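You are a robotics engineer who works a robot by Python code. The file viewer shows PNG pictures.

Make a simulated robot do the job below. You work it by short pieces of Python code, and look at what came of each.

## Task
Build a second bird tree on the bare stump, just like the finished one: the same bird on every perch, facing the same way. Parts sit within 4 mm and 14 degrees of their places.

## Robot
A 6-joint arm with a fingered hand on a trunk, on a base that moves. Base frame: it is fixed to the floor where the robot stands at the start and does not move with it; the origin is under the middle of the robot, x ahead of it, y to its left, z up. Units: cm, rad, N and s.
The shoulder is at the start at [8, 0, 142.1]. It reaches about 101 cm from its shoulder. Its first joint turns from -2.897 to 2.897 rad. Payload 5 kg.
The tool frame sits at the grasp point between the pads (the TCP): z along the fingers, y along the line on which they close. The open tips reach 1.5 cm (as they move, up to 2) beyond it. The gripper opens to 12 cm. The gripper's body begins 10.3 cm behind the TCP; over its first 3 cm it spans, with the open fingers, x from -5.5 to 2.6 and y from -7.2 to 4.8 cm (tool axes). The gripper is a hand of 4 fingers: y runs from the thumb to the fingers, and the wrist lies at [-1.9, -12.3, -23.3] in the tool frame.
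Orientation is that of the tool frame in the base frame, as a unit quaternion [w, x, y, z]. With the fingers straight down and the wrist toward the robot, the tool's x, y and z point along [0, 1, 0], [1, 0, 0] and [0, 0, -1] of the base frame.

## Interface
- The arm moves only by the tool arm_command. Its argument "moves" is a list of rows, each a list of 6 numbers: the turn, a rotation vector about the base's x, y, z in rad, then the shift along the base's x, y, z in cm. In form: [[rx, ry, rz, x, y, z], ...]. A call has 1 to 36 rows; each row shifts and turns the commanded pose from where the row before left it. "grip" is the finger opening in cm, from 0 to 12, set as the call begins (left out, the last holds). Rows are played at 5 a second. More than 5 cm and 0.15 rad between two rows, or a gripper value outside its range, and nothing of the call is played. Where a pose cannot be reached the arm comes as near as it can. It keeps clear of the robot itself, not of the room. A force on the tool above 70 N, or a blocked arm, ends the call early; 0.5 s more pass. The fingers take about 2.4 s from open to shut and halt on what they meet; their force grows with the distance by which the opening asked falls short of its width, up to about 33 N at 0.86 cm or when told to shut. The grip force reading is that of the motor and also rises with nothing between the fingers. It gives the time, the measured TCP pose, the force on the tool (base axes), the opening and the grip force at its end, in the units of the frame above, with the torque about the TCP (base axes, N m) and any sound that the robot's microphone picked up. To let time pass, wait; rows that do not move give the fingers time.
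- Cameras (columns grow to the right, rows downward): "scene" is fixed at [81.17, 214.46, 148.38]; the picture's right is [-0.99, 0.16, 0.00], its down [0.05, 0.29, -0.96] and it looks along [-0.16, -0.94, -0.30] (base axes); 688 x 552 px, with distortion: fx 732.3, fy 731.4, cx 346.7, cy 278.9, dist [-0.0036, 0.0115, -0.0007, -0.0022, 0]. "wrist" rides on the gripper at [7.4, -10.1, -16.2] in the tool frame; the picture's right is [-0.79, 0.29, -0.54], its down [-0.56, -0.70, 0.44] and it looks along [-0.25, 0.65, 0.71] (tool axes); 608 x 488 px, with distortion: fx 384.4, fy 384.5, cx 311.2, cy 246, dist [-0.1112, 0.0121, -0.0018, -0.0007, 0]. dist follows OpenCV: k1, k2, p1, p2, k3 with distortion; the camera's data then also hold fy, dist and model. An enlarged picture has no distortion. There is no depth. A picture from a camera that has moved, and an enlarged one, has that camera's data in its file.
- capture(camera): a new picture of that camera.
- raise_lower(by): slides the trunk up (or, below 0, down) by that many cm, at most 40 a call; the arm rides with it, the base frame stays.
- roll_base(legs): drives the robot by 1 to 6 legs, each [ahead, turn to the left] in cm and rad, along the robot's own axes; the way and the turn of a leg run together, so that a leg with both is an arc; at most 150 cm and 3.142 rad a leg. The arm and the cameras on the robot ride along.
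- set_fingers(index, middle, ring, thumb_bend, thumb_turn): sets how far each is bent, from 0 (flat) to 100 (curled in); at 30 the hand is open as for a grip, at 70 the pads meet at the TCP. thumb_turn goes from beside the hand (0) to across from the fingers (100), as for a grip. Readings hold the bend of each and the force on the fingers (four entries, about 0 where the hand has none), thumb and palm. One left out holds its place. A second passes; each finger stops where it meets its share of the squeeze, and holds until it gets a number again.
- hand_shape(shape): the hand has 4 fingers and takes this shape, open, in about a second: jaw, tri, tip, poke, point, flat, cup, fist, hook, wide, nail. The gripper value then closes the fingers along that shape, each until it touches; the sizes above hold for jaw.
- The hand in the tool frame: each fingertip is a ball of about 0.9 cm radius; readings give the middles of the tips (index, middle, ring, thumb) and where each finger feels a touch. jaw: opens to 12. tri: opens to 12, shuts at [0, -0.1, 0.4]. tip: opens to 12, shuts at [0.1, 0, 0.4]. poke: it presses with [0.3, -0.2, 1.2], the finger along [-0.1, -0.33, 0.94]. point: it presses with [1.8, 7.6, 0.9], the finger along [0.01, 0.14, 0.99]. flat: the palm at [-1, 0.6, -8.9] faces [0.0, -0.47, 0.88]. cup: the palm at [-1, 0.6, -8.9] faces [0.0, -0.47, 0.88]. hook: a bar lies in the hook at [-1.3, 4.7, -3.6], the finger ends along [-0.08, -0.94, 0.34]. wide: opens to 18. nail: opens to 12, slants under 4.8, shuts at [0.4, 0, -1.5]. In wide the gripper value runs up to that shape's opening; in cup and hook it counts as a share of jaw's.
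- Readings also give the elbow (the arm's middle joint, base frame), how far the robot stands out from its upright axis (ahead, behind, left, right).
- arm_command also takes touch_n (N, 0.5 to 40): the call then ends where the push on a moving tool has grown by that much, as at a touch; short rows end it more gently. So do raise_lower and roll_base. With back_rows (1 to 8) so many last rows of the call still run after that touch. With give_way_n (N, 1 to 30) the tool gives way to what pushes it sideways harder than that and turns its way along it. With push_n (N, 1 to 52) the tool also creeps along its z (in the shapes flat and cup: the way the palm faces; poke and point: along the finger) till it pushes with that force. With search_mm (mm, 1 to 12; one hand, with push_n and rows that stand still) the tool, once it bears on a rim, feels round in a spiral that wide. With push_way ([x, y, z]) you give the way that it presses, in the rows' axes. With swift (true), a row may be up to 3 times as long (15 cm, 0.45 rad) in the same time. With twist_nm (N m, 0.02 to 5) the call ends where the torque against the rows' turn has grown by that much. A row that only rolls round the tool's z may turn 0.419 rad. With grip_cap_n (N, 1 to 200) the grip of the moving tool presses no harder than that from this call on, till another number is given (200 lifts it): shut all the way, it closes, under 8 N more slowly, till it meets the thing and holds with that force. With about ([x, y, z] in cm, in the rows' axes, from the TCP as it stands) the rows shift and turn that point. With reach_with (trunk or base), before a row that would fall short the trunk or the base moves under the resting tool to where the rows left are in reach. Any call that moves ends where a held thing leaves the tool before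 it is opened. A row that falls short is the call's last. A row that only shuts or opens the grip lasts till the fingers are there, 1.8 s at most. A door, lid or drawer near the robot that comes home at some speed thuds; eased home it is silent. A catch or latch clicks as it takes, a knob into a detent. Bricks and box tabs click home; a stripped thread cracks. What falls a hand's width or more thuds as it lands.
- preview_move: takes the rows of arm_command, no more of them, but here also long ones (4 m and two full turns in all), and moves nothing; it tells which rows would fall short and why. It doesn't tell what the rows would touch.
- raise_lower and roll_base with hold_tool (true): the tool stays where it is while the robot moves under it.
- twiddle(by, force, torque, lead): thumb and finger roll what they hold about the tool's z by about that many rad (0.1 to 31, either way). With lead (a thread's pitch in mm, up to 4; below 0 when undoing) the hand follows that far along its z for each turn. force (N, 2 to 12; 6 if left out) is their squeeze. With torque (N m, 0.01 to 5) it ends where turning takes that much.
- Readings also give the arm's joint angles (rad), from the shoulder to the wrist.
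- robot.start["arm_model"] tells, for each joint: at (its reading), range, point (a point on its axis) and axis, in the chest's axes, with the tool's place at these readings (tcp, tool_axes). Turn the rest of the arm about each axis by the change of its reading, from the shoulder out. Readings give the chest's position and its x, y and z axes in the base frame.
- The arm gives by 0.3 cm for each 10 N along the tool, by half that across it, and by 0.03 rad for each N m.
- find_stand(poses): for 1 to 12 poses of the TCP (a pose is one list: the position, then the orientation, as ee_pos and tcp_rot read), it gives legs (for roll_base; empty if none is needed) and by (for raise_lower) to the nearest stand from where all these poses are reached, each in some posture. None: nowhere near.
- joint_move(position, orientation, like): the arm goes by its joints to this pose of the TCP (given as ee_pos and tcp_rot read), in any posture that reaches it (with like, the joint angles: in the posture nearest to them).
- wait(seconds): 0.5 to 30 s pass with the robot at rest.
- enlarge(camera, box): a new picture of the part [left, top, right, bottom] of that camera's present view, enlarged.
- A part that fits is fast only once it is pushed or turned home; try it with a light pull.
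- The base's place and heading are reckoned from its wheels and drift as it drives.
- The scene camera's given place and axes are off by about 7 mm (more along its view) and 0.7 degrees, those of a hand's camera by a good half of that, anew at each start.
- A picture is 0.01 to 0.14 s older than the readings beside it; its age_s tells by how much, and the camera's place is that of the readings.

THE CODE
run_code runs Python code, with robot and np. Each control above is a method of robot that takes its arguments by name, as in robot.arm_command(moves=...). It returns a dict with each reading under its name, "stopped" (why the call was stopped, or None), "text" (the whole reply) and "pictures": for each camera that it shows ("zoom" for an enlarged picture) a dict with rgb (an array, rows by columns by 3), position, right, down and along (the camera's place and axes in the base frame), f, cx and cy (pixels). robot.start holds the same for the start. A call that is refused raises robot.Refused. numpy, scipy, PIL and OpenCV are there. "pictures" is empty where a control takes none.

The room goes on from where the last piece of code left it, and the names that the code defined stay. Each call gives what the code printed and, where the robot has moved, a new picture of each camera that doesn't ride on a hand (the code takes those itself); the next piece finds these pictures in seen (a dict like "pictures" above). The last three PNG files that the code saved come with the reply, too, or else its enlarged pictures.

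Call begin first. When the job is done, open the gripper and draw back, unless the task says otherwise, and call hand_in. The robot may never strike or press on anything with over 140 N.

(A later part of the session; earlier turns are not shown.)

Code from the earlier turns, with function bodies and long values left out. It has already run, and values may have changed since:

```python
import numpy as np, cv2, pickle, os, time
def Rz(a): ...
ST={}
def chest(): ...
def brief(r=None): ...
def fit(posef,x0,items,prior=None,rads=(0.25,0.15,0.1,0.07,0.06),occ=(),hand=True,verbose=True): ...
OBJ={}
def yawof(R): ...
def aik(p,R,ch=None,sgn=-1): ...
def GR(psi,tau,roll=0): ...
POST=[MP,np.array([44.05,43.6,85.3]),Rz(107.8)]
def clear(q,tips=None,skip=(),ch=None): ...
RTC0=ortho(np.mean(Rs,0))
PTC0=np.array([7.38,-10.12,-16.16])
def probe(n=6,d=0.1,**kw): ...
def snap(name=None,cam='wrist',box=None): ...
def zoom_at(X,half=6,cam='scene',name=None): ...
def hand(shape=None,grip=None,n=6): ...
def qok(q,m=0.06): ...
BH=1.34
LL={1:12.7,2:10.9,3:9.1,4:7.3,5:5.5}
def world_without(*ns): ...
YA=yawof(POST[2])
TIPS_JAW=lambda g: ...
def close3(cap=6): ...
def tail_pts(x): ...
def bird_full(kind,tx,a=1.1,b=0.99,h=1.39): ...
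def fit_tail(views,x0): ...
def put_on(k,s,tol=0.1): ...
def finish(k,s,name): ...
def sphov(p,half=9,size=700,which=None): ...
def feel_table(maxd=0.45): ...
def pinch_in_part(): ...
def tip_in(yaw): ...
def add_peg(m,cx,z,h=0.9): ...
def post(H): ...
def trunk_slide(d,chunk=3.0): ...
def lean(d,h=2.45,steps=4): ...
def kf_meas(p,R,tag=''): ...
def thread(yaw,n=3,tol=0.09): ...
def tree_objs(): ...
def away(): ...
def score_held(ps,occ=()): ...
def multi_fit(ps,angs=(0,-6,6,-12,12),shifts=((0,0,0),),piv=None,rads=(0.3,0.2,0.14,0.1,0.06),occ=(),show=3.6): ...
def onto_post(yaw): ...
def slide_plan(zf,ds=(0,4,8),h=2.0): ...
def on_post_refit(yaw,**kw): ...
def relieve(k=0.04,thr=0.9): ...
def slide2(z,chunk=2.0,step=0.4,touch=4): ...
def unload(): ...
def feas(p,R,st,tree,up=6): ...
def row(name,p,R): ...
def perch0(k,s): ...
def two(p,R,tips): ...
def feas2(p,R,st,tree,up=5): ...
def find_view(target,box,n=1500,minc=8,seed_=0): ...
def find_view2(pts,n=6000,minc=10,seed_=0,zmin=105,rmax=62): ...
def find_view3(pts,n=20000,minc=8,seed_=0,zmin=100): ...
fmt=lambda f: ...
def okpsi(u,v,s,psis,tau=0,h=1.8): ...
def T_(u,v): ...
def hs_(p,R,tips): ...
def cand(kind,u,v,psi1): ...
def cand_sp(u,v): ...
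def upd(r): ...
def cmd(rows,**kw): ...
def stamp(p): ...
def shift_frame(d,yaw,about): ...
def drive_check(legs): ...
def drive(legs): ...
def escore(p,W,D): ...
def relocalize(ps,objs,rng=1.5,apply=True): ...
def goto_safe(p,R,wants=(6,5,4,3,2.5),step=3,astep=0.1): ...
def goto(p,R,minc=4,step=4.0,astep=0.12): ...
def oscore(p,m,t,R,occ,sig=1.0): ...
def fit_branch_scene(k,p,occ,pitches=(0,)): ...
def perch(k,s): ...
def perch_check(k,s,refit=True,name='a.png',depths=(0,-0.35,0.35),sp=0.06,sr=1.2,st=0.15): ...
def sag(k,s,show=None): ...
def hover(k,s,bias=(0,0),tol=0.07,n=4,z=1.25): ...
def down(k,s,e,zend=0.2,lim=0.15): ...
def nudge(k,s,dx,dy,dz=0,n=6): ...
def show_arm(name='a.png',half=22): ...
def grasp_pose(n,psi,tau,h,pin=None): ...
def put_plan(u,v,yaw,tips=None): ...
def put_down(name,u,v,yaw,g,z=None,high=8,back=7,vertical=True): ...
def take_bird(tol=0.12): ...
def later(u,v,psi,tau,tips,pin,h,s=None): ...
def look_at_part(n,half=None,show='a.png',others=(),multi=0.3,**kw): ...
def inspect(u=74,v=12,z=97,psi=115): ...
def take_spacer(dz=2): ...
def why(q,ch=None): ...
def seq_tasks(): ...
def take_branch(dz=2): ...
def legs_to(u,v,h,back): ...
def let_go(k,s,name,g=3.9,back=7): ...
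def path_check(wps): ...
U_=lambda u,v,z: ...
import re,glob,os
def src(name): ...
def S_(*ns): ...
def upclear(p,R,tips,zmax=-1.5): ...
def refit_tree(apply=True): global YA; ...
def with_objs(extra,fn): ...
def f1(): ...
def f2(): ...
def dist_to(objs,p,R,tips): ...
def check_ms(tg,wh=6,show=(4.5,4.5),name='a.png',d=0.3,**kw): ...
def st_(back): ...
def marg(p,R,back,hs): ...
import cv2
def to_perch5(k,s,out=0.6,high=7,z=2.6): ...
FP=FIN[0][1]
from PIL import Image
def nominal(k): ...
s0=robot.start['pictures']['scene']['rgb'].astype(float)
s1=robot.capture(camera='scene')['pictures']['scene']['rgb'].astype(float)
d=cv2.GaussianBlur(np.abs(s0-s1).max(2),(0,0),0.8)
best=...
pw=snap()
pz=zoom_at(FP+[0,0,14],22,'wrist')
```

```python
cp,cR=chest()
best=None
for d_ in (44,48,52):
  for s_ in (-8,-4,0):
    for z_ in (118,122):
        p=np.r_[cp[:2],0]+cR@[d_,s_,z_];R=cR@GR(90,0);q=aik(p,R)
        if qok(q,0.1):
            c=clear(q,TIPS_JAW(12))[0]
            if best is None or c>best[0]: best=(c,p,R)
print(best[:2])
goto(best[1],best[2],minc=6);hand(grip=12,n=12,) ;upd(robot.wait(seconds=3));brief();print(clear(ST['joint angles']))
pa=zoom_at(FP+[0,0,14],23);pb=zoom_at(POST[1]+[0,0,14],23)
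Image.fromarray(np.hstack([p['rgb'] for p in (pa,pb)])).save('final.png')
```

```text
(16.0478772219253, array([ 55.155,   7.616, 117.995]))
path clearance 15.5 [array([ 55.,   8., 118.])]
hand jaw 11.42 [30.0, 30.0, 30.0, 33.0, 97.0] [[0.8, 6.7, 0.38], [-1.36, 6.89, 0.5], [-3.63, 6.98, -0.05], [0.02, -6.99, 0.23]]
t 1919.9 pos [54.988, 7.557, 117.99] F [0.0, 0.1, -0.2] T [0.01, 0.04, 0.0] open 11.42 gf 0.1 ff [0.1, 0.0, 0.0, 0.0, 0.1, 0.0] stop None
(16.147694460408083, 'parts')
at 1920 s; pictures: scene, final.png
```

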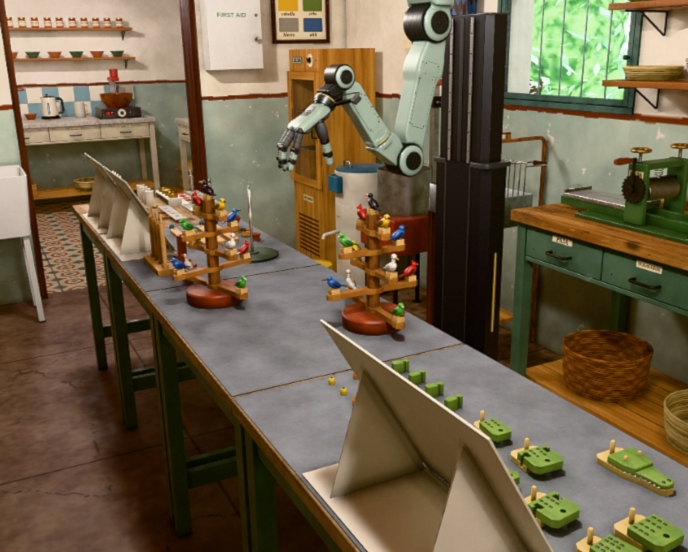

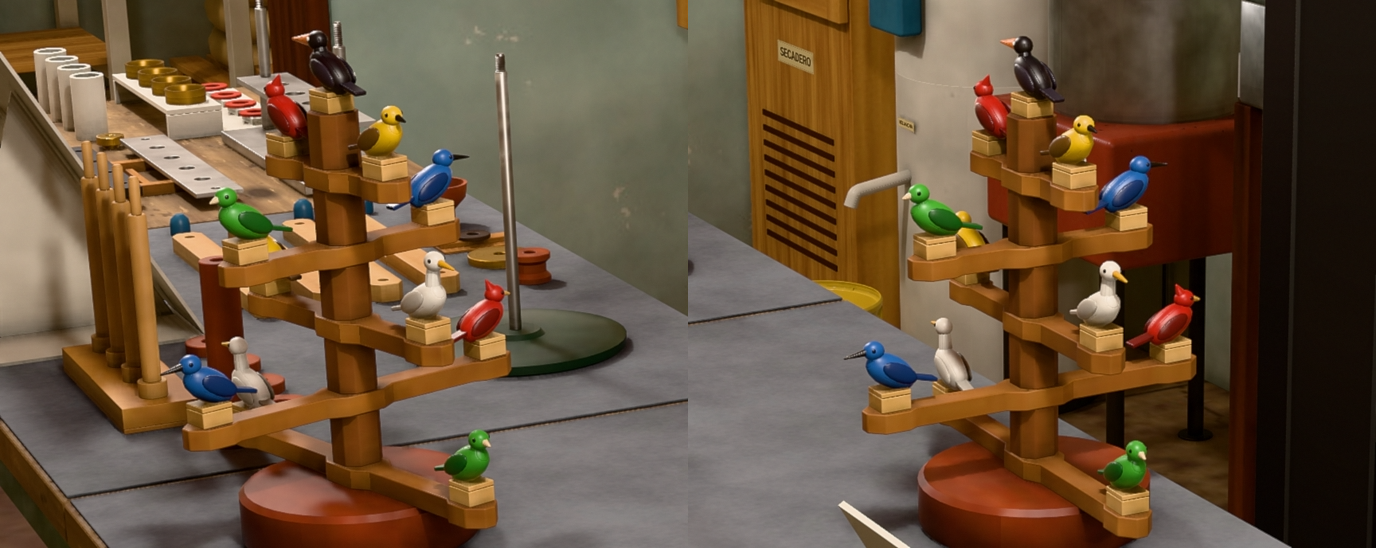

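Request:
hand_in()

```text
Handed in.
```

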